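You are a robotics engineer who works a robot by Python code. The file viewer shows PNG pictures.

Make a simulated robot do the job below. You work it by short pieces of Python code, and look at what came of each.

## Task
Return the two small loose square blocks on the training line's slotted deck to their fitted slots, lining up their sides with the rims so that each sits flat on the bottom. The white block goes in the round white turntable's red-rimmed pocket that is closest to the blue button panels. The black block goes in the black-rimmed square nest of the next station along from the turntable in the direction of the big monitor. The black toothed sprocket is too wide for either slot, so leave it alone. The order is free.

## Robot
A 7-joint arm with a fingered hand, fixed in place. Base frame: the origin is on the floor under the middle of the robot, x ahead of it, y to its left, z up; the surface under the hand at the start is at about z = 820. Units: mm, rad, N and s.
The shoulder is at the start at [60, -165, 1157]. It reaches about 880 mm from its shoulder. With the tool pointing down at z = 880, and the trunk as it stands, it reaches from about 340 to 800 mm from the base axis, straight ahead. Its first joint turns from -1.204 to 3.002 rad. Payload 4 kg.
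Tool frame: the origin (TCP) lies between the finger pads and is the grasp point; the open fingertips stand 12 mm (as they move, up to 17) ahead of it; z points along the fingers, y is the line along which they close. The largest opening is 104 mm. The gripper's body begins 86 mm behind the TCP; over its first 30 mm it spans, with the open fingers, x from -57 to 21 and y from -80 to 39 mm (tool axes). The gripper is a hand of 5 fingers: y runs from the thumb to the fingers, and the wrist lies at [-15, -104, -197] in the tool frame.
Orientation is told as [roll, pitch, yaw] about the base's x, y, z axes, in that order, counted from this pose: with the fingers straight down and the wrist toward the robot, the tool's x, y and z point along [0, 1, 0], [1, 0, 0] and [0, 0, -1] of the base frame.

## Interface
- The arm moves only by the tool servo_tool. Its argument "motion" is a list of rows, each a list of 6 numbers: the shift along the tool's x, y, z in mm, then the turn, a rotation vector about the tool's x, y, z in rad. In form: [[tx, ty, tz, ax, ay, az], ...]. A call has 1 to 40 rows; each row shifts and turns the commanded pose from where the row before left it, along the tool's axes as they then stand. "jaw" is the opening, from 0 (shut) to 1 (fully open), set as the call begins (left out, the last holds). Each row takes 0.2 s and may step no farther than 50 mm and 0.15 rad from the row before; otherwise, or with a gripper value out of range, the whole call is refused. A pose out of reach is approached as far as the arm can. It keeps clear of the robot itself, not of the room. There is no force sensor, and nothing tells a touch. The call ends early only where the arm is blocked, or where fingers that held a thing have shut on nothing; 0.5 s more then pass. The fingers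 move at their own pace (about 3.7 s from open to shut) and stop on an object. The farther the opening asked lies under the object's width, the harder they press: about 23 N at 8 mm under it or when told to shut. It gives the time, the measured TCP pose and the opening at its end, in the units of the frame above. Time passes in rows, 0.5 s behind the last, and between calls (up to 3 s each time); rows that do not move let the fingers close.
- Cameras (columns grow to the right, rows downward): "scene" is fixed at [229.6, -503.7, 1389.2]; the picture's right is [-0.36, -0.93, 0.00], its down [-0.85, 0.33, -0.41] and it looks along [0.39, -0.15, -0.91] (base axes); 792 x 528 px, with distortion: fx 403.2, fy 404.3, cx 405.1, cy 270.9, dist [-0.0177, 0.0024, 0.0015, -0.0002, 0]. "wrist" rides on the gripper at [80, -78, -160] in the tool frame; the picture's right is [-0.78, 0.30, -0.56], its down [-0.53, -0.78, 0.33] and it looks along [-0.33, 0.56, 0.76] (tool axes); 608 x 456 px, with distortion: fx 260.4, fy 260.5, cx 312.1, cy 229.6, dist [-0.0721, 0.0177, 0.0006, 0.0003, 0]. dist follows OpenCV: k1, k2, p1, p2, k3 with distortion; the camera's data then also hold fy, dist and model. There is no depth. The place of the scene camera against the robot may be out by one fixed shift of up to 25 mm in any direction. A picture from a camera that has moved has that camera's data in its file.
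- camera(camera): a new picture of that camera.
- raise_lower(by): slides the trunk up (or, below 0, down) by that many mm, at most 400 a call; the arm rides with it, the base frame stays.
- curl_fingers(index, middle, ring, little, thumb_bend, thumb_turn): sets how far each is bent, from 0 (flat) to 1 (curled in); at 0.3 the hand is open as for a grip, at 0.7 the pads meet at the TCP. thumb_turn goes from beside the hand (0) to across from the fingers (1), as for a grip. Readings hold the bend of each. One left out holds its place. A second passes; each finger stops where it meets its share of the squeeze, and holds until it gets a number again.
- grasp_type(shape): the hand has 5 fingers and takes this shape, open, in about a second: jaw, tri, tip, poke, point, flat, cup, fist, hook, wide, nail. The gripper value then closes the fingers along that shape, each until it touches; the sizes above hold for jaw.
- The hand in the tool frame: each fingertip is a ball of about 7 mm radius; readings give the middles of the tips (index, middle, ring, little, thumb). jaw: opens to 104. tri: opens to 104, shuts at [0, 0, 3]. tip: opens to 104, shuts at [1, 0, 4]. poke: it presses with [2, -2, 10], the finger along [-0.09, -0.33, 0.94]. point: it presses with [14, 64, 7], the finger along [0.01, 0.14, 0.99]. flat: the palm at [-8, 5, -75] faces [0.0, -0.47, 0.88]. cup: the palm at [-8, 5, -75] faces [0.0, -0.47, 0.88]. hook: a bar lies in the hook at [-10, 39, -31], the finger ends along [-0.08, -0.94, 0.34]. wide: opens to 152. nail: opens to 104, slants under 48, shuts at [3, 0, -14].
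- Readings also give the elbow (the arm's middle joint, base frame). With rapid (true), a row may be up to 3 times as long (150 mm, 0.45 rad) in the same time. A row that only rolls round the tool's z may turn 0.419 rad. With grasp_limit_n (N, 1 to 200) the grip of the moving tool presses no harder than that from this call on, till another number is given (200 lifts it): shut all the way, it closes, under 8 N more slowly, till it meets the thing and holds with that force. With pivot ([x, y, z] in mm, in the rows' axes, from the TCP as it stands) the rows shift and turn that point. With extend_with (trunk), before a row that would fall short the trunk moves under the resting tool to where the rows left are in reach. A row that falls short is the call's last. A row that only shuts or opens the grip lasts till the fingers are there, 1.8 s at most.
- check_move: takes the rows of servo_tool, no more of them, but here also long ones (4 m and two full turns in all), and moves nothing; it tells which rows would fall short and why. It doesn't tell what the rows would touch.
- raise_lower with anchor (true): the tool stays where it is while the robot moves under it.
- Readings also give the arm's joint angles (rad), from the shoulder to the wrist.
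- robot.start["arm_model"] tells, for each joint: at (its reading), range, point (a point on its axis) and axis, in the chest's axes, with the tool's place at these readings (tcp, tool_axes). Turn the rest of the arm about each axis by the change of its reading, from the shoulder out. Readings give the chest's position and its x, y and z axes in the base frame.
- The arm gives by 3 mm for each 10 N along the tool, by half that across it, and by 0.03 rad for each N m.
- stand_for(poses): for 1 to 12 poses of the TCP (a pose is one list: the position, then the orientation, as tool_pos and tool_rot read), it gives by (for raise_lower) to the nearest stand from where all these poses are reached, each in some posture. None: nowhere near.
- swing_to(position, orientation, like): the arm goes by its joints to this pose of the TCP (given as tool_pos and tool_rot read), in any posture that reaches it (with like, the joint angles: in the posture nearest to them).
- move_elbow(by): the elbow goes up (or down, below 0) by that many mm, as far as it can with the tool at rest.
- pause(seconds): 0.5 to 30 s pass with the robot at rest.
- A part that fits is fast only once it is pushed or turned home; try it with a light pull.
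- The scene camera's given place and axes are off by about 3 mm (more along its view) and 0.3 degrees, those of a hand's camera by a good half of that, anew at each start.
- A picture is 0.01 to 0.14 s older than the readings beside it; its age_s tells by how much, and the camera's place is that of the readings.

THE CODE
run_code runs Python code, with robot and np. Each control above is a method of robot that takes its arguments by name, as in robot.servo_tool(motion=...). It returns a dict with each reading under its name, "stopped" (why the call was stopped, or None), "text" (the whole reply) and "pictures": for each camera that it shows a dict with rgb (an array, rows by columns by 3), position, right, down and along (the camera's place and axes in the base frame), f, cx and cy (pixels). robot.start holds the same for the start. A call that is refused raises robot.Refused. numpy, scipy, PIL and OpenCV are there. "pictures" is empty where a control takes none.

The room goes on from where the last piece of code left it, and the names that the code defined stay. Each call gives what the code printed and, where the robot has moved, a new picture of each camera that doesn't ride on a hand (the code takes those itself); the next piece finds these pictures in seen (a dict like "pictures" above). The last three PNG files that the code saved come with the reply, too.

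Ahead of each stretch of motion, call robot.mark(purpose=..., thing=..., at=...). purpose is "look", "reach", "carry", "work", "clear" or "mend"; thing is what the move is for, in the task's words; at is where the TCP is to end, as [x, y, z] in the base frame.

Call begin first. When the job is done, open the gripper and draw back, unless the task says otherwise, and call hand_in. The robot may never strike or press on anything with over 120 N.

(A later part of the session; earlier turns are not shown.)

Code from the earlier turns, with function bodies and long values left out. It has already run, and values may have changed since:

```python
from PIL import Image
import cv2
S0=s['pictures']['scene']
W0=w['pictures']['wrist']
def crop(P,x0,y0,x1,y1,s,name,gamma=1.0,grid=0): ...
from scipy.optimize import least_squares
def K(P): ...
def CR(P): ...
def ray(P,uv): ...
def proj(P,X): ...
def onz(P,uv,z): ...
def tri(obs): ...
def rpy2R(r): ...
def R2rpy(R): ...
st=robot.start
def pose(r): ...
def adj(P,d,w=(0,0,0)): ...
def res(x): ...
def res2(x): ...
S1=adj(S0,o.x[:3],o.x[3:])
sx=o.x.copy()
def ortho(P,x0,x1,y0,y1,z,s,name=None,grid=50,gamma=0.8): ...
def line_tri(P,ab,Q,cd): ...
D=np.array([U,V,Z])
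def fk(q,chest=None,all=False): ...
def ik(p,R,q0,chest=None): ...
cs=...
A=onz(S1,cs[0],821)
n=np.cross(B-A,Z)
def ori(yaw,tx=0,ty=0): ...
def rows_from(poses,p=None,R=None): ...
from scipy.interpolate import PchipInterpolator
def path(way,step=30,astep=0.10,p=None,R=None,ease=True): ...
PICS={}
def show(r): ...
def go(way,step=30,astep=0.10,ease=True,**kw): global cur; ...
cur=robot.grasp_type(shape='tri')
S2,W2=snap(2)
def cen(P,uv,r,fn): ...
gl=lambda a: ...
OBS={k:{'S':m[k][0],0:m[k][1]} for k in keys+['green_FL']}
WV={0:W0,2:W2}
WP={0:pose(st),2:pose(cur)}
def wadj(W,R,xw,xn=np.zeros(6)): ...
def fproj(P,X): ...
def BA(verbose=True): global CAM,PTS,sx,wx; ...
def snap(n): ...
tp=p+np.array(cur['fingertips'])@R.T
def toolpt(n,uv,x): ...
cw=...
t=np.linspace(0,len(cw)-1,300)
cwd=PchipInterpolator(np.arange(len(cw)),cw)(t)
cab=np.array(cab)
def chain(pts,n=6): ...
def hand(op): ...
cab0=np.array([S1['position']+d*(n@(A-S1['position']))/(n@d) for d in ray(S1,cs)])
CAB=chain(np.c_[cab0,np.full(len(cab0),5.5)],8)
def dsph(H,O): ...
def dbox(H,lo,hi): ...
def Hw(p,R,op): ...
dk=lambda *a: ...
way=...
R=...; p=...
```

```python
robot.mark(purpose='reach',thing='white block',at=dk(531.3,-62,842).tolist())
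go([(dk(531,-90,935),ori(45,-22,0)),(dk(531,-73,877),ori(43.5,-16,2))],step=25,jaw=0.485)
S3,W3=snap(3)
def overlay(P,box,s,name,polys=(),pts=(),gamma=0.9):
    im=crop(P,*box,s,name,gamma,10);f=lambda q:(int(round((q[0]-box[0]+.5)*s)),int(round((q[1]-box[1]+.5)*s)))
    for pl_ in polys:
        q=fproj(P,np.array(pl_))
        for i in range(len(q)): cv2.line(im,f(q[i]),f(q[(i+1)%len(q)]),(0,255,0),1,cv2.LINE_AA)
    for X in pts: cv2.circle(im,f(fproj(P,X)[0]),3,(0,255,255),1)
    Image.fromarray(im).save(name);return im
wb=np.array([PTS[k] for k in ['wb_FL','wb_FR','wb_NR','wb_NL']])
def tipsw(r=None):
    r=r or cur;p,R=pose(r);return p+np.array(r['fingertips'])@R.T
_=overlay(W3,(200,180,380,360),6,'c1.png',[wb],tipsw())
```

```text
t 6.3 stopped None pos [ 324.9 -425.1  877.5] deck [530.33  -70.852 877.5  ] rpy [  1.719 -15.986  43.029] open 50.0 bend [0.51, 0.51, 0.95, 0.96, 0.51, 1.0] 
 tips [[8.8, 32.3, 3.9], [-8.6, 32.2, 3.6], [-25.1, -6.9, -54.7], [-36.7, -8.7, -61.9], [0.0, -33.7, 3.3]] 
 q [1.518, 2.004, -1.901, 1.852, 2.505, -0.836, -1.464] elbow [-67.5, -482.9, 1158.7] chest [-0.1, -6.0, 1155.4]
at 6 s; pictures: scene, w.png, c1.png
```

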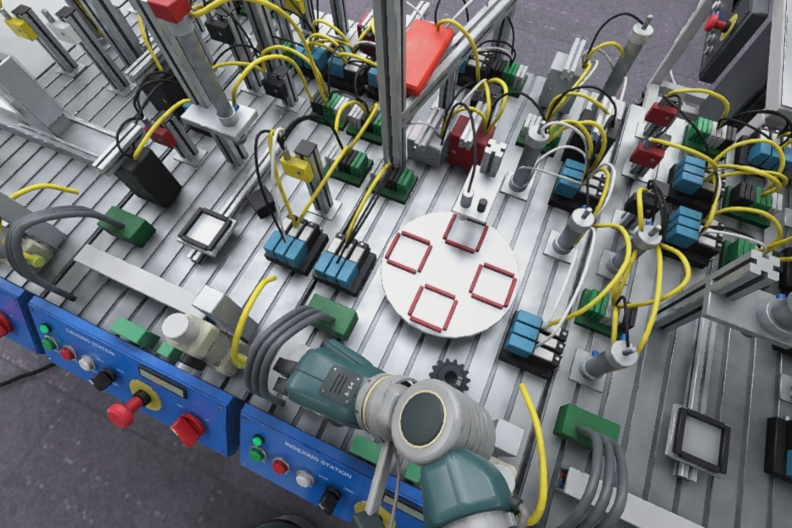

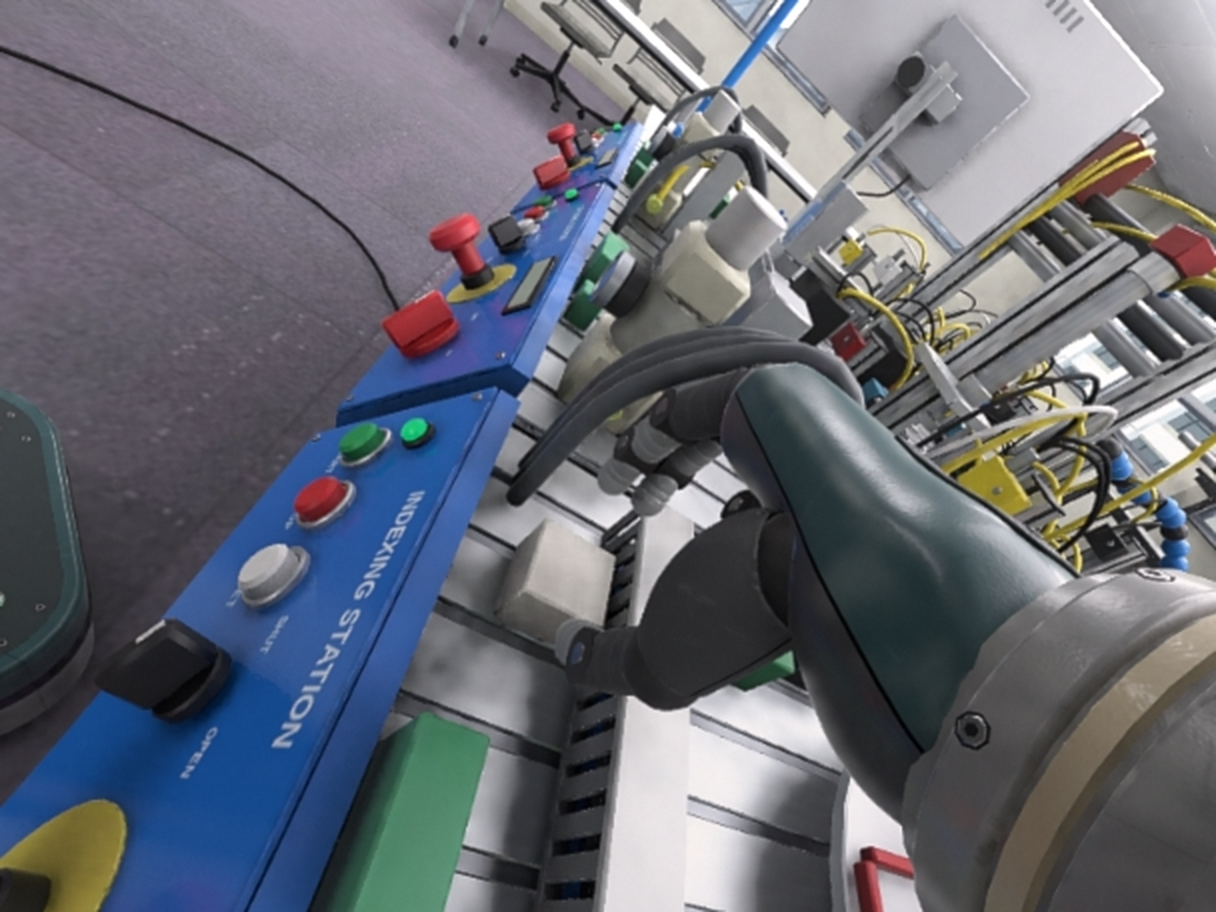

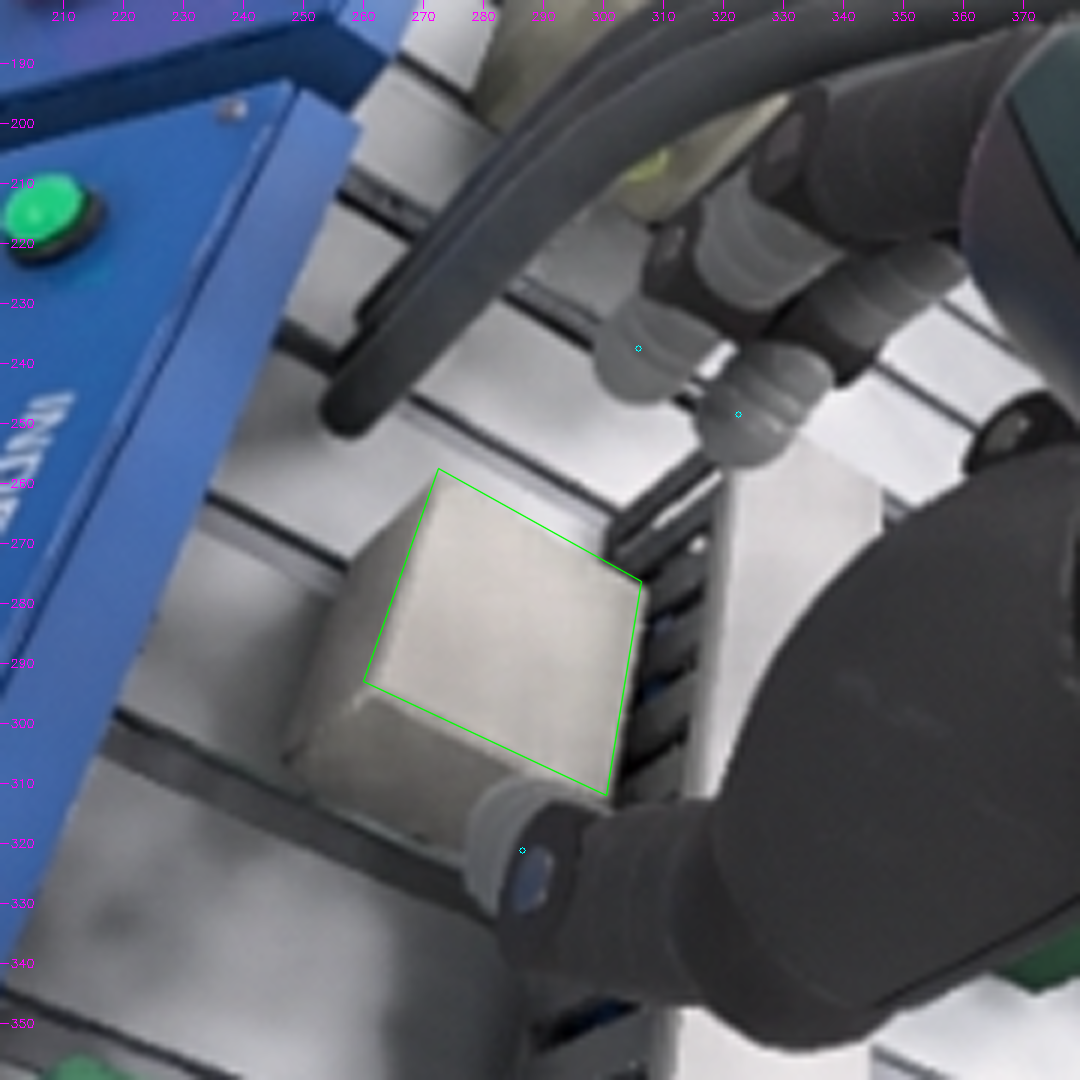

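```python
go([(dk(531.2,-64,858),ori(43.5,-11.5,3)),(dk(531.4,-62.3,841.5),ori(43.5,-6,3))],step=9,astep=0.05)
S4,W4=snap(4)
_=overlay(W4,(230,190,380,350),6,'c1.png',[wb],tipsw())
print(tipsw()@D.T)
if cur['stopped'] is None and np.linalg.norm(pose(cur)[0]-dk(531.4,-62.3,841.5))<2.5:
    cur=robot.servo_tool(motion=[[0]*6]*2,jaw=0.0,grasp_limit_n=12);show(cur)
    S5,W5=snap(5)
    _=overlay(W5,(230,190,380,350),6,'c2.png',[wb],tipsw())
    print(tipsw()@D.T)
```

```text
t 7.8 stopped None pos [ 332.2 -422.6  841.9] deck [533.724 -63.922 841.9  ] rpy [ 3.266 -5.959 43.201] open 50.0 bend [0.51, 0.51, 0.95, 0.96, 0.51, 1.0] 
 tips [[8.8, 32.3, 3.9], [-8.6, 32.2, 3.6], [-25.1, -6.9, -54.7], [-36.7, -8.7, -61.9], [0.0, -33.7, 3.3]] 
 q [1.396, 1.892, -1.85, 1.855, 2.321, -0.764, -1.276] elbow [-29.3, -492.2, 1168.8] chest [0.6, -4.1, 1156.4]
[[525.74  -31.178 841.879]
 [543.12  -31.752 841.181]
 [561.497 -77.184 894.078]
 [573.405 -80.028 900.383]
 [532.495 -97.076 835.125]]
at 8 s; pictures: scene, w.png, c1.png
```

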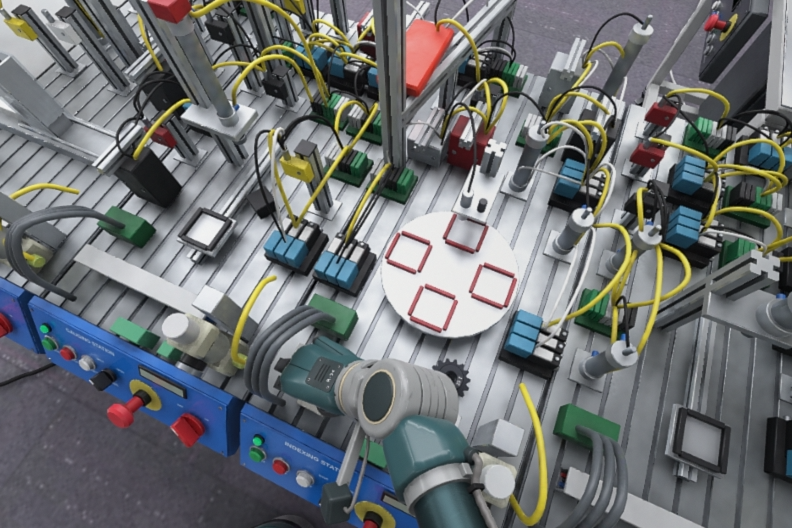

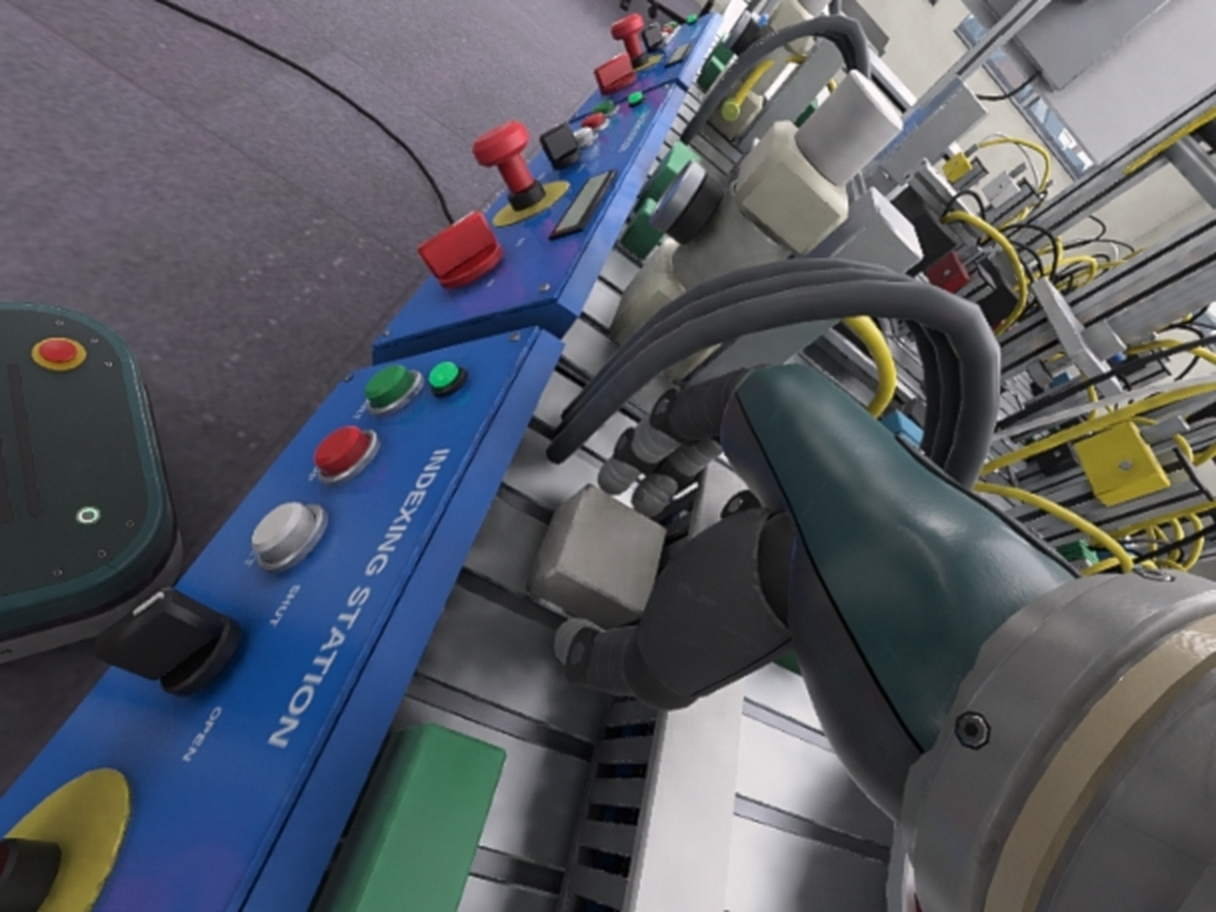

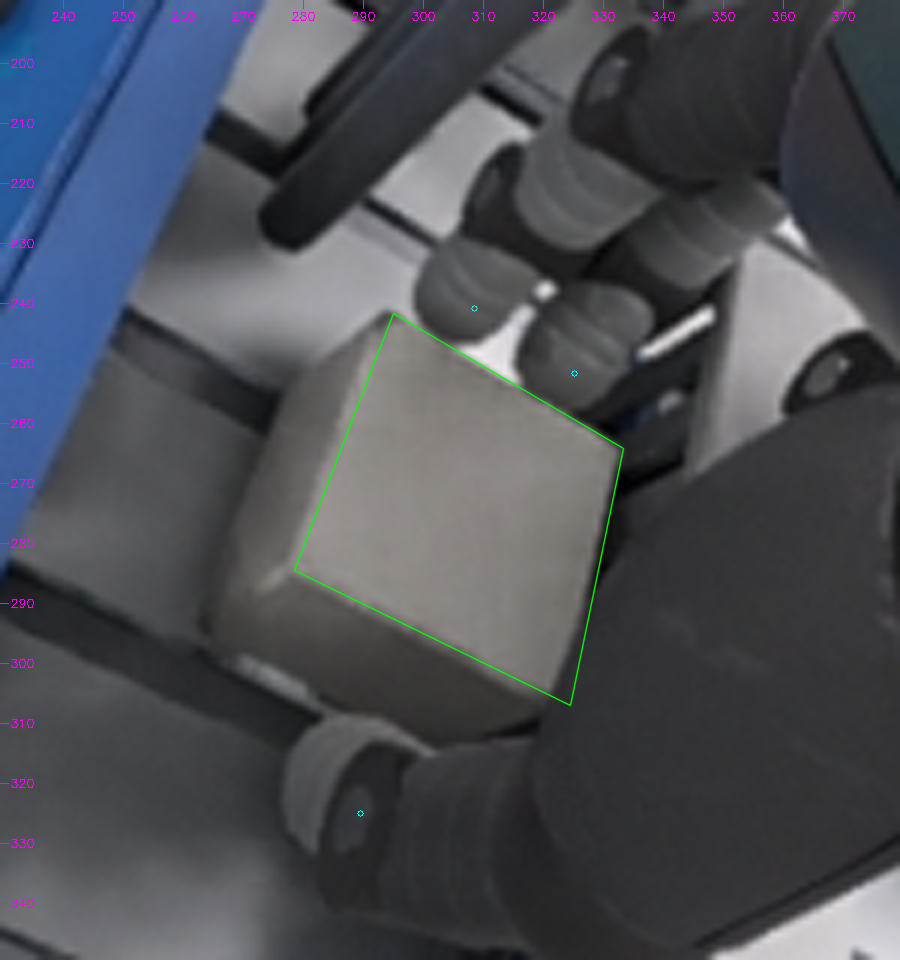

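```python
p,R=pose(st);Rct=R.T@CR(W0);pct=R.T@(W0['position']-p);print(pct,Rct.T)
def toolof(W):
    R=CR(W)@Rct.T;return W['position']-R@pct,R
for i in (2,3,4):
    p,R=toolof(WV[i]);print(i,D@p,np.degrees(R2rpy(R)),D@WP[i][0],np.degrees(R2rpy(WP[i][1])))
print(robot.camera(camera='wrist')['text'])
r=robot.check_move(motion=[[0]*6]);print(r['text'],r.keys());print(tipsw())
```

```text
[  80.452  -77.66  -159.439] [[-0.777  0.296 -0.556]
 [-0.534 -0.778  0.331]
 [-0.334  0.554  0.763]]
2 [ 531.426 -103.574 1025.671] [  0.032 -25.329  50.002] [ 530.189 -105.5   1024.9  ] [ -0.    -25.153  50.019]
3 [532.602 -71.179 878.681] [  1.617 -16.124  42.996] [530.33  -70.852 877.5  ] [  1.719 -15.986  43.029]
4 [533.037 -62.462 843.092] [ 3.154 -6.002 43.249] [533.724 -63.922 841.9  ] [ 3.266 -5.959 43.201]
taken
every row is in reach
fingertips at the last pose, as now bent (base frame): [[349.0, -393.0, 842.0], [361.0, -406.0, 841.0], [342.0, -451.0, 894.0], [349.0, -461.0, 901.0], [308.0, -444.0, 836.0]] dict_keys(['stopped', 'text', 'every row is in reach', 'fingertips at the last pose, as now bent (base frame)', 'pictures'])
[[ 349.708 -393.801  841.879]
 [ 361.592 -406.495  841.181]
 [ 342.461 -451.616  894.078]
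 [ 348.87  -462.047  900.383]
 [ 307.888 -445.174  835.125]]
at 8 s; pictures: scene
```

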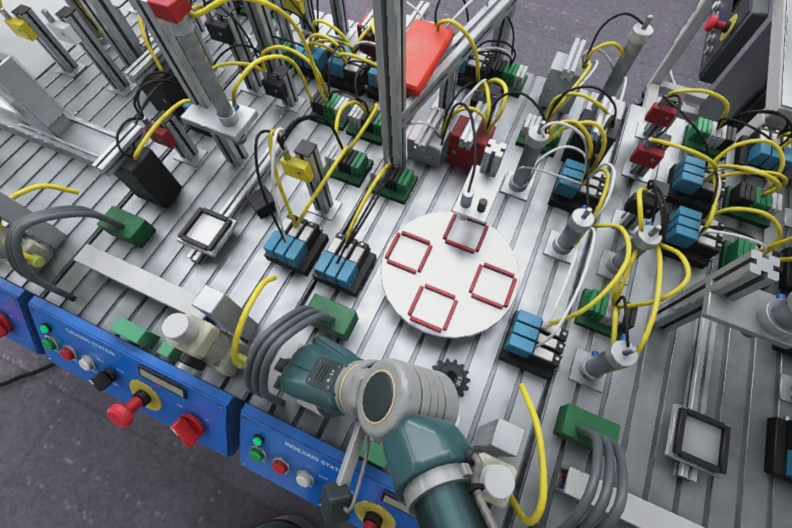

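```python
cur=robot.servo_tool(motion=[[0]*6]*2,jaw=0.0,grasp_limit_n=12);show(cur)
S5,W5=snap(5)
_=overlay(W5,(230,190,380,350),6,'c2.png',[wb],tipsw())
print(tipsw()@D.T); p,R=toolof(WV[5]);print(D@p,np.degrees(R2rpy(R)))
```

```text
t 9.5 stopped None pos [ 332.3 -422.3  842.1] deck [533.583 -63.64  842.1  ] rpy [ 3.209 -5.901 43.029] open 32.5 bend [0.58, 0.58, 1.0, 1.0, 0.56, 1.0] 
 tips [[8.9, 22.3, 3.6], [-8.5, 23.6, 3.8], [-24.7, -7.2, -61.7], [-35.8, -8.0, -66.4], [0.0, -26.2, 2.9]] 
 q [1.396, 1.894, -1.85, 1.857, 2.321, -0.763, -1.276] elbow [-29.3, -492.2, 1168.8] chest [0.6, -4.1, 1156.4]
[[525.274 -40.84  841.313]
 [542.674 -40.024 840.279]
 [561.222 -77.952 901.261]
 [572.519 -79.556 905.229]
 [532.535 -89.382 836.526]]
[532.977 -62.139 843.231] [ 3.107 -6.051 43.24 ]
at 9 s; pictures: scene, w.png, c2.png
```

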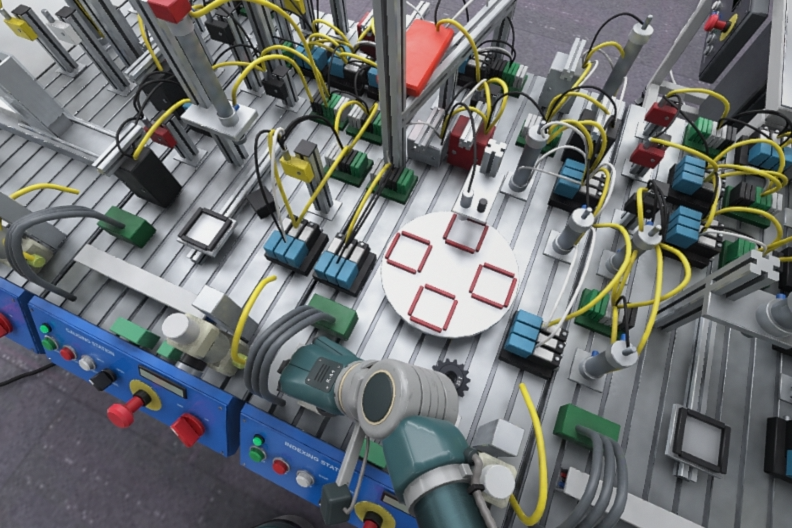

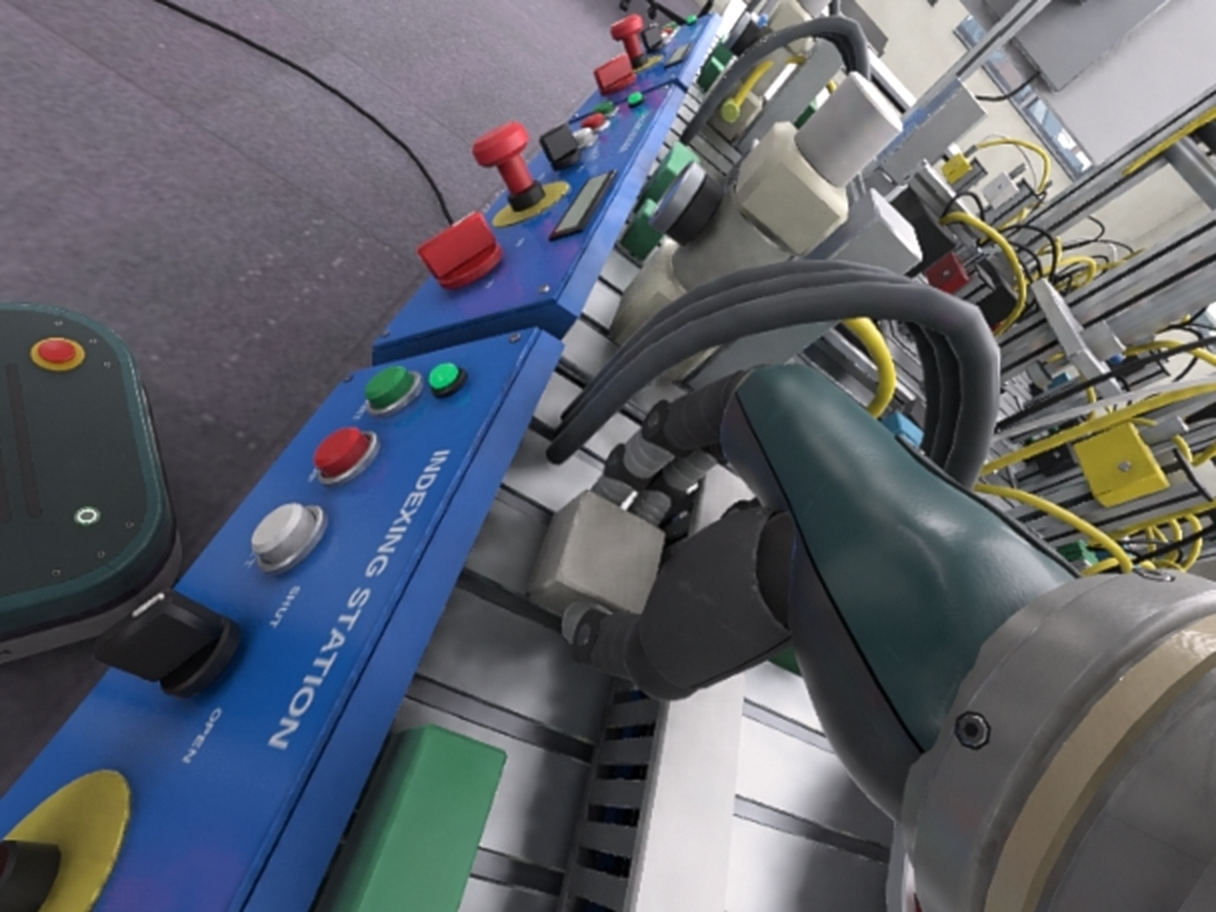

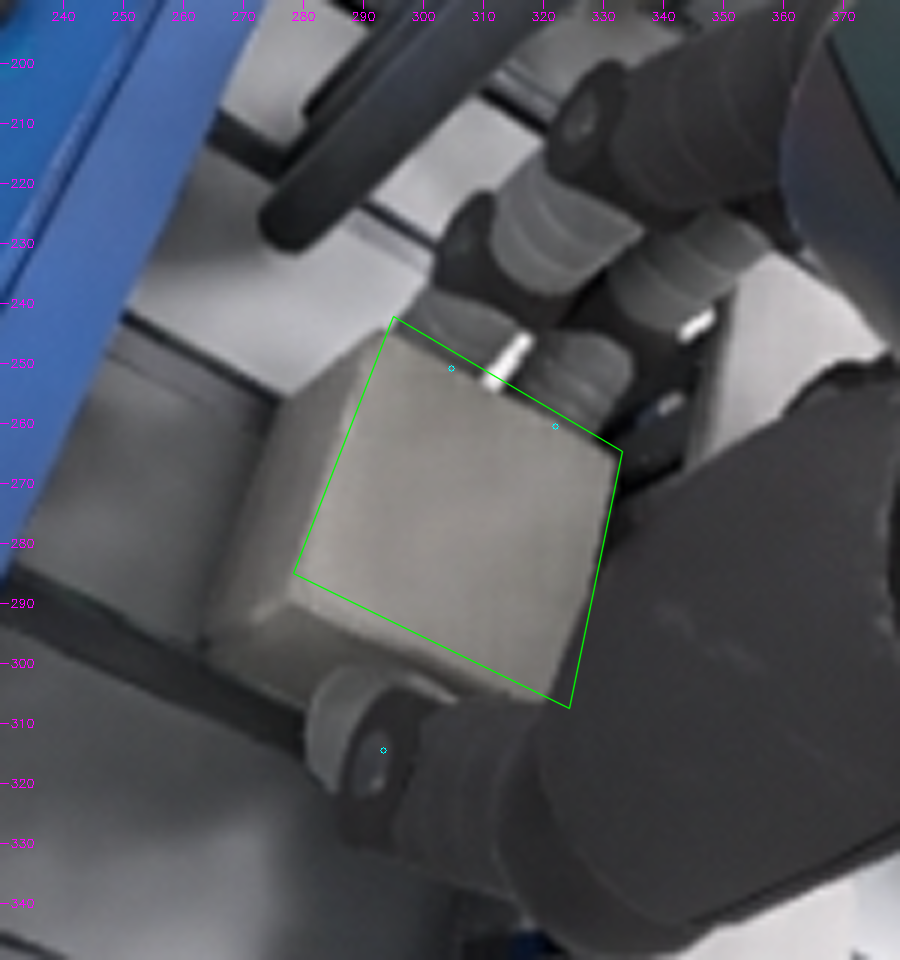

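```python
Rg=ori(43.2,-6,3)
way=[(dk(532,-70,854),Rg),(dk(534,-112,896),Rg),(dk(610,-148,918),Rg),(dk(707,-160.5,903),ori(42.5,-6,3))]
cl=[(dsph(Hw(p,R,35),CAB),dbox(Hw(p,R,35),(554.3,-255,820),(584,-10,860))) for p,R in path(way,step=20)]
print(np.c_[[D@p for p,R in path(way,step=20)],cl])
c=robot.check_move(motion=rows_from(path(way,step=20)));print(c['text'])
if np.min(cl)>1 and 'every row is in reach' in c['text']:
    robot.mark(purpose='carry',thing='white block',at=dk(707,-160.5,883).tolist())
    go(way,step=20)
    S6,W6=snap(6)
    pk=np.array([PTS['pk_NL'],PTS['pk_NR'],PTS['pk_FR'],PTS['pk_NL']+PTS['pk_FR']-PTS['pk_NR']])
    _=overlay(W6,(220,200,380,360),6,'c1.png',[pk])
    crop(S6,370,240,510,380,7,'c2.png',1,10)
```

```text
[[ 532.311  -68.307  851.266    4.893    3.172]
 [ 530.91   -76.163  862.135    7.472    6.405]
 [ 529.161  -88.295  875.023   15.575   13.154]
 [ 529.448 -102.376  887.874   27.973   23.037]
 [ 535.83  -113.709  897.415   37.91    29.615]
 [ 549.977 -123.246  905.05    39.515   32.188]
 [ 569.455 -132.711  911.783   43.927   38.56 ]
 [ 591.108 -141.355  916.445   53.046   43.578]
 [ 611.436 -148.475  917.998   62.775   51.001]
 [ 630.421 -153.713  917.49    71.796   61.195]
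 [ 649.115 -157.242  915.982   78.48    72.476]
 [ 666.798 -159.345  913.47    85.168   84.504]
 [ 682.771 -160.358  910.163   92.495   96.345]
 [ 696.374 -160.632  906.481   99.395  106.968]
 [ 707.    -160.5    903.     104.997  115.551]]
every row is in reach
fingertips at the last pose, as now bent (base frame): [[396.0, -591.0, 902.0], [408.0, -603.0, 901.0], [395.0, -643.0, 963.0], [402.0, -652.0, 967.0], [367.0, -630.0, 897.0]]
t 12.2 stopped stopped in row 12: the held thing left the tool; the commanded pose is now the measured one pos [ 355.4 -578.1  913. ] deck [ 660.084 -157.473  913.   ] rpy [ 3.38  -5.73  42.571] open 12.5 bend [0.66, 0.65, 0.95, 0.96, 0.65, 1.0] 
 tips [[9.1, 13.1, 3.5], [-7.8, 14.3, 4.3], [-25.0, -6.9, -56.5], [-36.0, -8.2, -61.4], [-0.4, -13.9, 2.6]] 
 q [1.436, 1.754, -1.649, 1.246, 2.424, -1.265, -1.443] elbow [17.2, -504.8, 1160.3] chest [0.9, -5.4, 1156.9]
at 12 s; pictures: scene, w.png, c1.png, c2.png
```

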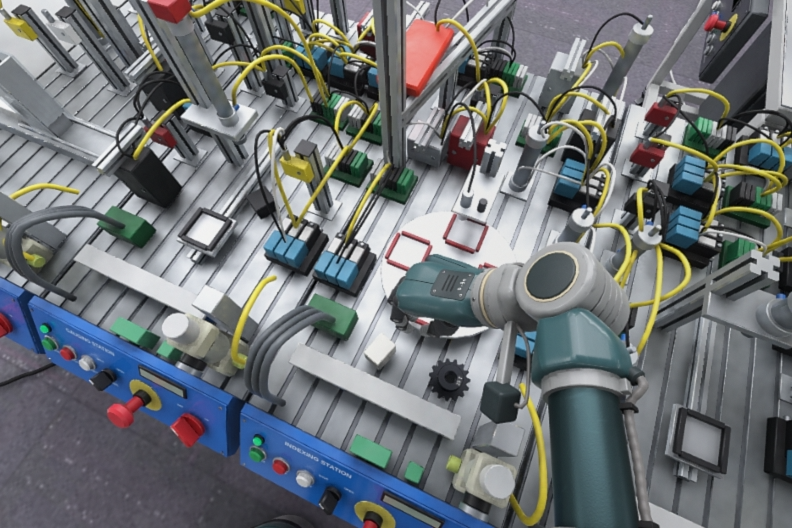

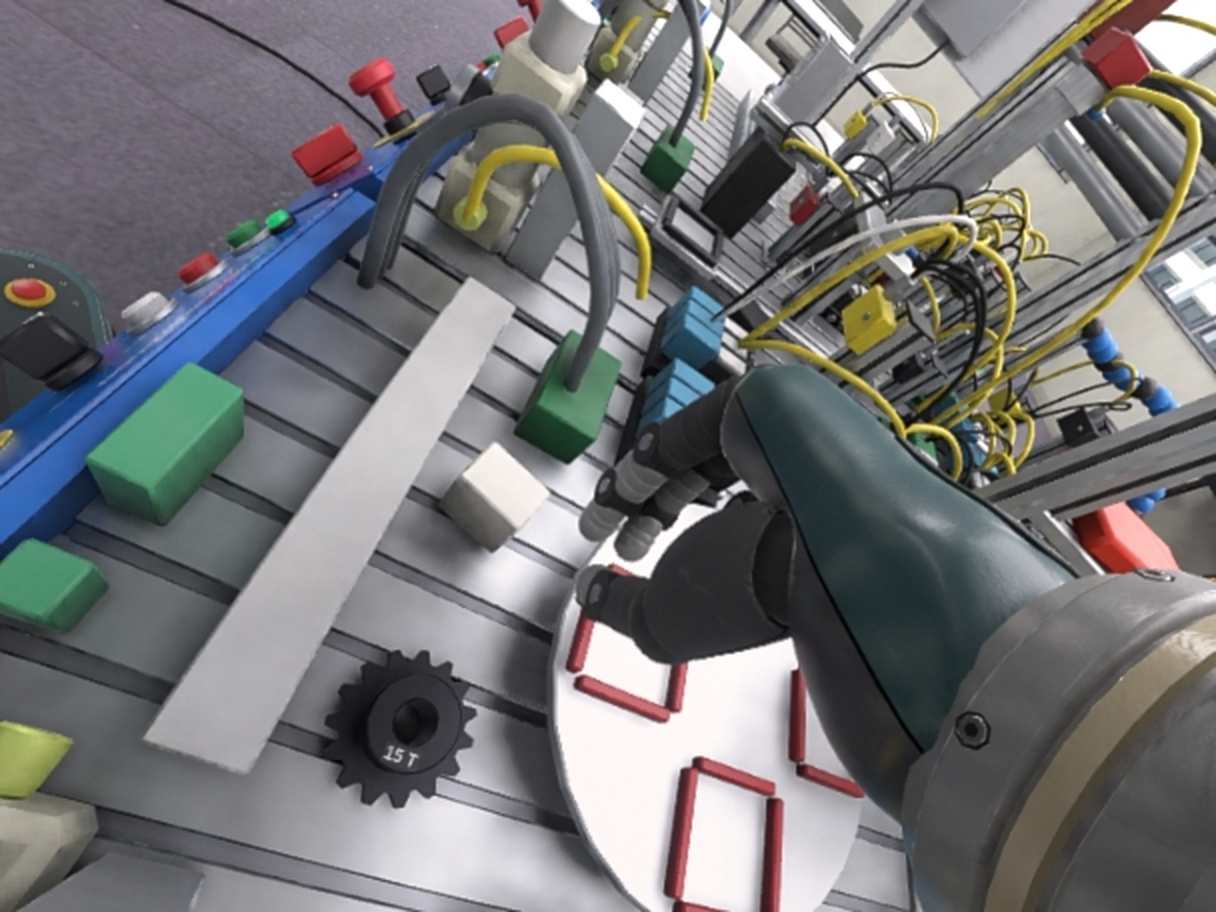

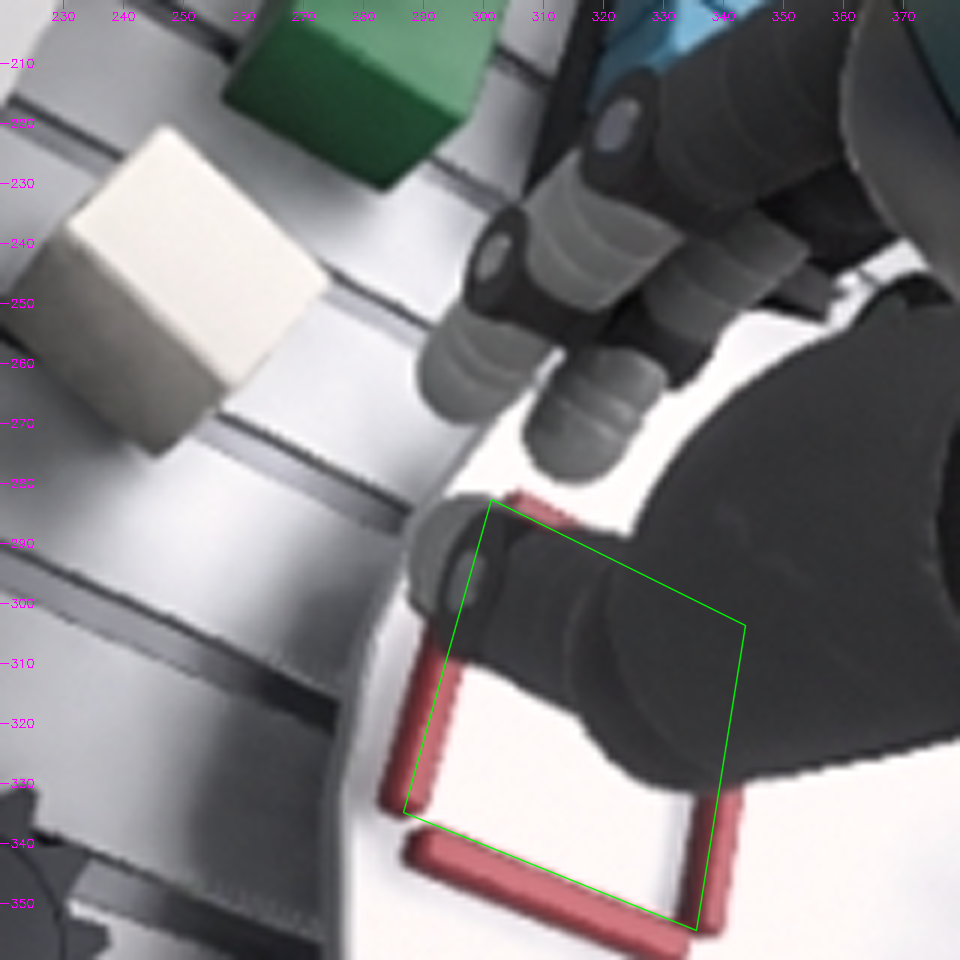

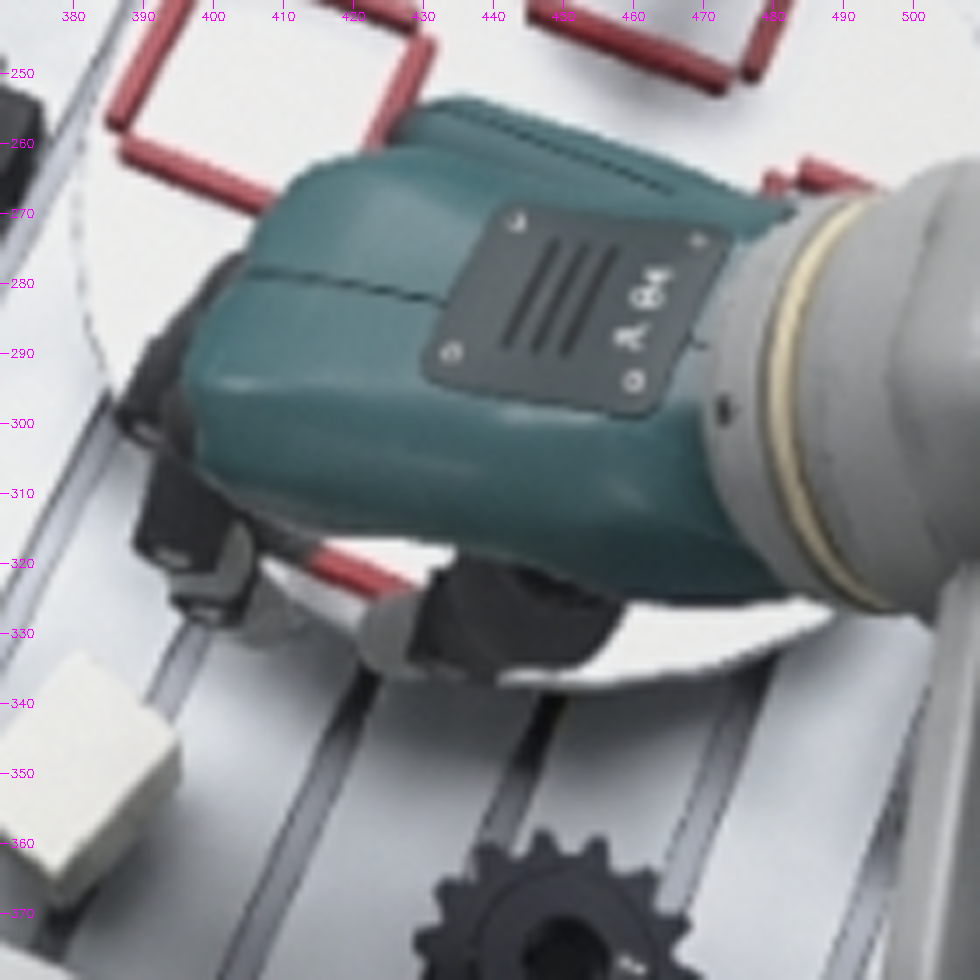

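```python
crop(S6,350,320,410,385,14,'c1.png',1.8,5)
crop(W6,210,210,285,285,12,'c2.png',1.0,5)
a=crop(W4,255,230,345,325,8,'t.png',0.7,10);b=crop(W5,255,230,345,325,8,'t.png',0.7,10)
import os;os.remove('t.png')
Image.fromarray(np.hstack([a,b])).save('c3.png')
```

```text
at 12 s; pictures: c1.png, c2.png, c3.png
```

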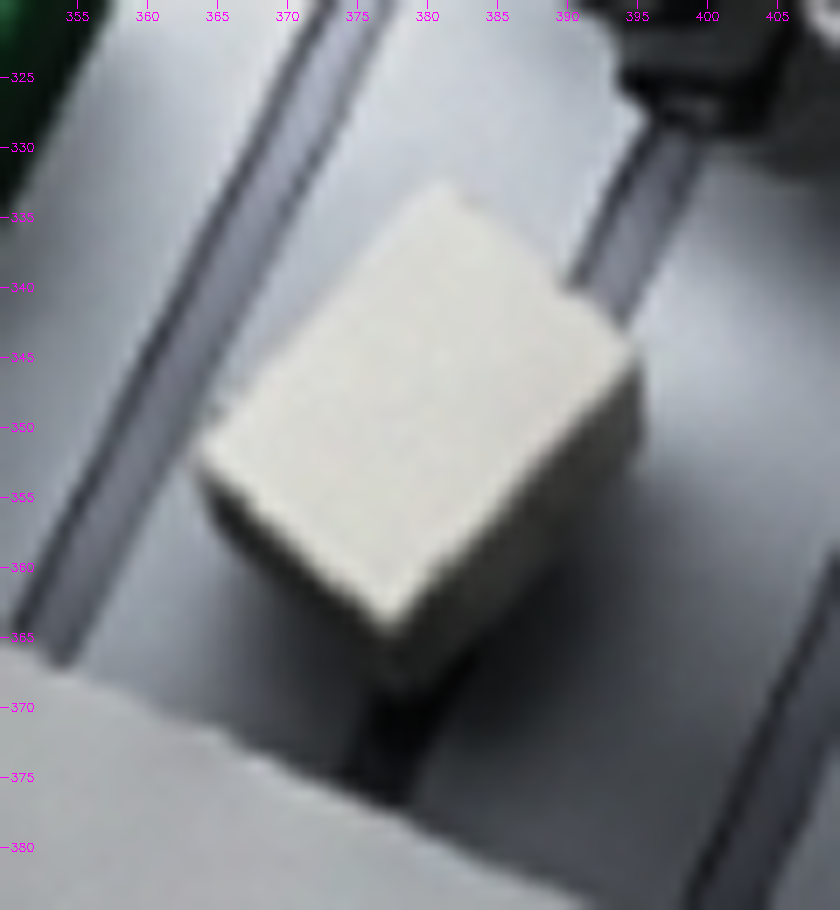

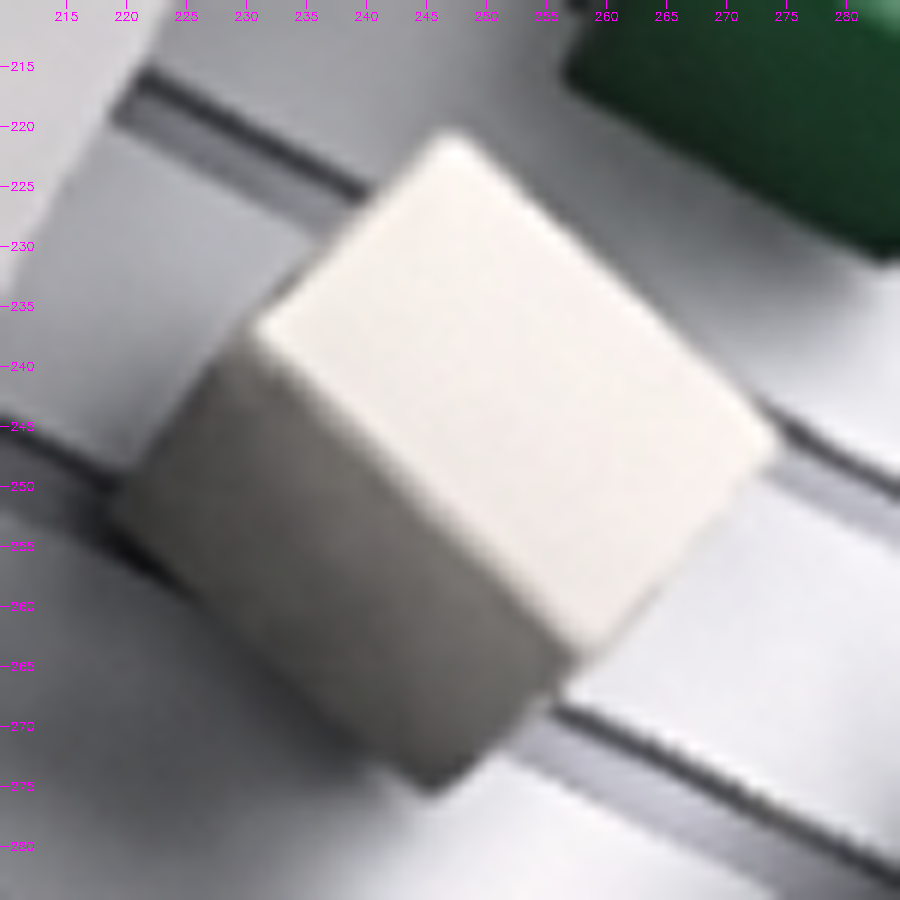

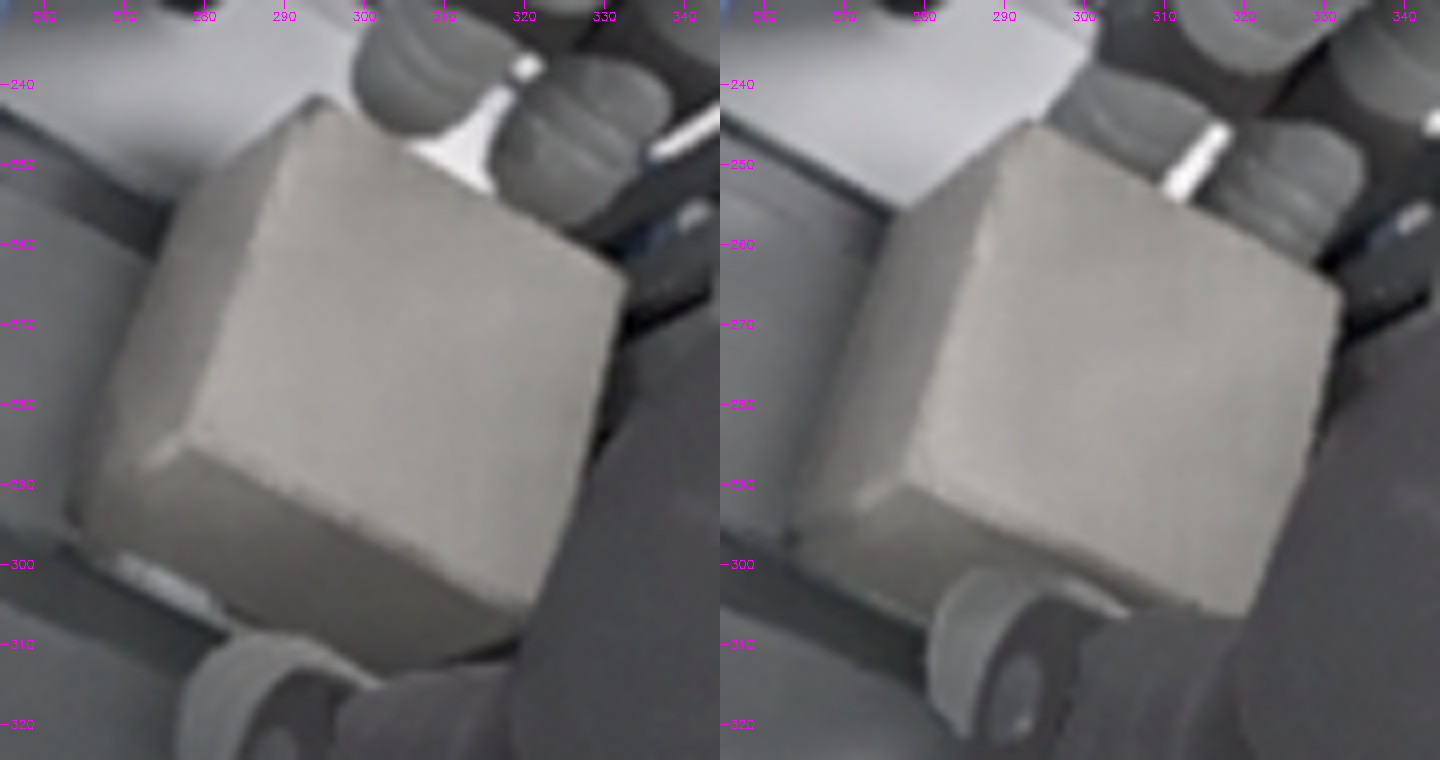

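```python
OBS['gr_NR'][6]=(267.5,205.3);del OBS['gr_NR'][6]
OBS['gr_NRb'][6]=(256.3,216);OBS['gr_FRb'][6]=(283.3,232)
OBS['lamp'][6]=cen(W6,(138,109),7,gl);OBS['lamp'][3]=cen(W3,(207,215),9,gl);OBS['lamp'][4]=cen(W4,(222,188),9,gl)
OBS['screw'][3]=(238,197.7)
OBS['s_NL']={'S':(363,351.7),6:(247,219.3)}
OBS['s_NR']={'S':(377.3,364.7),6:(229.7,236.8)}
OBS['s_FR']={'S':(395.3,344.5),6:(257.8,265.3)}
OBS['s_FL']={'S':(380.7,331.7),6:(275.2,246.5)}
OBS['s_FRb']={'S':(395.8,351),6:(245.3,276.7)}
OBS['s_NRb']={'S':(378.3,369.7),6:(217.8,252)}
OBS['duct_NL'][6]=(234.5,138);OBS['duct_FL'][6]=(257.5,153.5)
OBS['duct_NR']={'S':(453,439),6:(71.5,369.5)};OBS['duct_FR']={'S':(461,416.5),6:(123.5,386.5)}
for i in (5,): WV.pop(i,None)
BA()
def sq(P):
    c=P.mean(0);e=[P[(i+1)%4]-P[i] for i in range(4)]
    print('center',c,D@c,'sides',[round(float(np.linalg.norm(x[:2])),1) for x in e],'angles',[round(float(np.degrees(np.arctan2(x[1],x[0]))),1) for x in e]);return c
sb=np.array([PTS[k] for k in('s_NL','s_FL','s_FR','s_NR')]);sq(sb)
crop(W6,260,270,440,456,6,'c1.png',1.0,10)
```

```text
cost 24.30464134672775 
 [[-9.825 -2.628 23.945 -0.767  0.805 -1.916]
 [ 0.263  0.193 -0.384  0.093  0.089 -0.744]
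 [ 0.036 -0.057  0.136 -0.466 -0.21   0.301]
 [-0.085 -0.081 -0.132 -0.606  0.505 -0.389]
 [-0.187  0.301  0.051  0.85   0.386  0.904]
 [ 0.205 -0.338 -0.089 -0.95  -0.382 -0.725]
 [ 0.039  0.173  0.019  0.841 -0.073  0.359]]
wb_FL [ 357.7 -419.2  846.7] [549.4 -43.5 846.7] 0.2
wb_FR [ 331.4 -444.7  847.3] [548.8 -80.2 847.3] 0.1
wb_NR [ 305.4 -418.1  845.9] [511.6 -79.8 845.9] 0.6
wb_NL [ 332.9 -392.9  846. ] [513.2 -42.5 846. ] 0.5
pk_NR [ 348.3 -612.8  862.6] [ 679.6 -187.1  862.6] 0.0
pk_FR [ 386.  -649.8  862.1] [ 732.4 -186.6  862.1] 0.2
pk_NL [ 385.1 -577.5  861.9] [ 680.7 -136.   861.9] 0.3
pk2_NL [ 385.7 -673.9  860.1] [ 749.2 -203.8  860.1] 0.0
pk2_FL [ 422.  -710.6  861. ] [ 800.9 -204.1  861. ] 0.4
pk2_FR [ 386.3 -747.1  860.9] [ 801.4 -255.1  860.9] 0.1
spr [ 288.8 -601.2  842.4] [ 629.3 -220.9  842.4] 0.1
bb_1 [ 686.2 -396.8  846.2] [765.9 204.6 846.2] 0.4
bb_2 [ 653.7 -407.9  843.6] [750.7 173.9 843.6] 0.5
bb_3 [ 659.5 -440.9  848.3] [778.1 154.6 848.3] 0.1
bb_4 [ 694.6 -431.1  848.4] [796.  186.4 848.4] 0.1
bb_2b [ 651.8 -407.6  821.2] [749.1 172.7 821.2] 0.1
nest_NL [ 644.6 -282.   854.5] [655.2 256.4 854.5] 0.1
nest_NR [ 602.7 -325.4  851. ] [656.2 196.1 851. ] 0.0
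nest_FR [ 641.9 -367.7  854.4] [713.9 193.8 854.4] 0.9
nest_FL [ 687.6 -325.6  853.2] [716.4 255.9 853.2] 0.1
blue_NL [ 563.7 -408.6  871.5] [687.5 109.6 871.5] 0.0
blue_NR [ 527.  -444.7  871. ] [687.1  58.2 871. ] 0.0
green_FL [ 264.3 -457.6  859.7] [ 510.5 -136.6  859.7] 0.5
lamp [ 306.8 -325.1  821.9] [446.8 -13.  821.9] 0.3
lamp2 [578.  -54.2 823.5] [447.1 370.4 823.5] 0.1
duct_NL [ 384.5 -399.5  860.2] [554.3 -10.6 860.2] 0.3
duct_FL [ 405.8 -420.6  859.1] [584.4 -10.4 859.1] 0.4
gr_NR [ 397.  -480.4  851.4] [620.4 -59.  851.4] 0.5
gr_FR [ 424.  -508.   852.5] [659.  -59.4 852.5] 0.5
gr_NRb [ 396.3 -480.7  820. ] [620.1 -59.7 820. ] 0.4
gr_FRb [ 424.  -507.3  817.9] [658.5 -58.9 817.9] 0.3
screw [ 336.7 -318.9  837.1] [463.6  12.5 837.1] 0.4
blue2_NR [ 466.2 -507.1  868.7] [688.2 -28.9 868.7] 0.0
s_NL [ 361.1 -498.7  857.3] [608.  -97.3 857.3] 0.3
s_NR [ 338.1 -511.7  855.5] [ 600.9 -122.7  855.5] 0.3
s_FR [ 356.  -544.4  851. ] [ 636.7 -133.2  851. ] 0.3
s_FL [ 380.7 -531.8  853.4] [ 645.3 -106.8  853.4] 0.2
s_FRb [ 355.4 -544.6  817.4] [ 636.4 -133.8  817.4] 0.3
s_NRb [ 338.7 -510.7  815.3] [ 600.6 -121.6  815.3] 0.2
duct_NR [ 214.1 -570.3  856.4] [ 554.6 -251.9  856.4] 0.1
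duct_FR [ 235.  -591.8  851.9] [ 584.6 -252.3  851.9] 0.2
center [ 358.997 -521.643  854.302] [ 622.706 -115.008  854.302] sides [38.5, 27.8, 37.3, 26.4] angles [-59.4, -153.0, 118.7, 29.4]
at 12 s; pictures: c1.png
```

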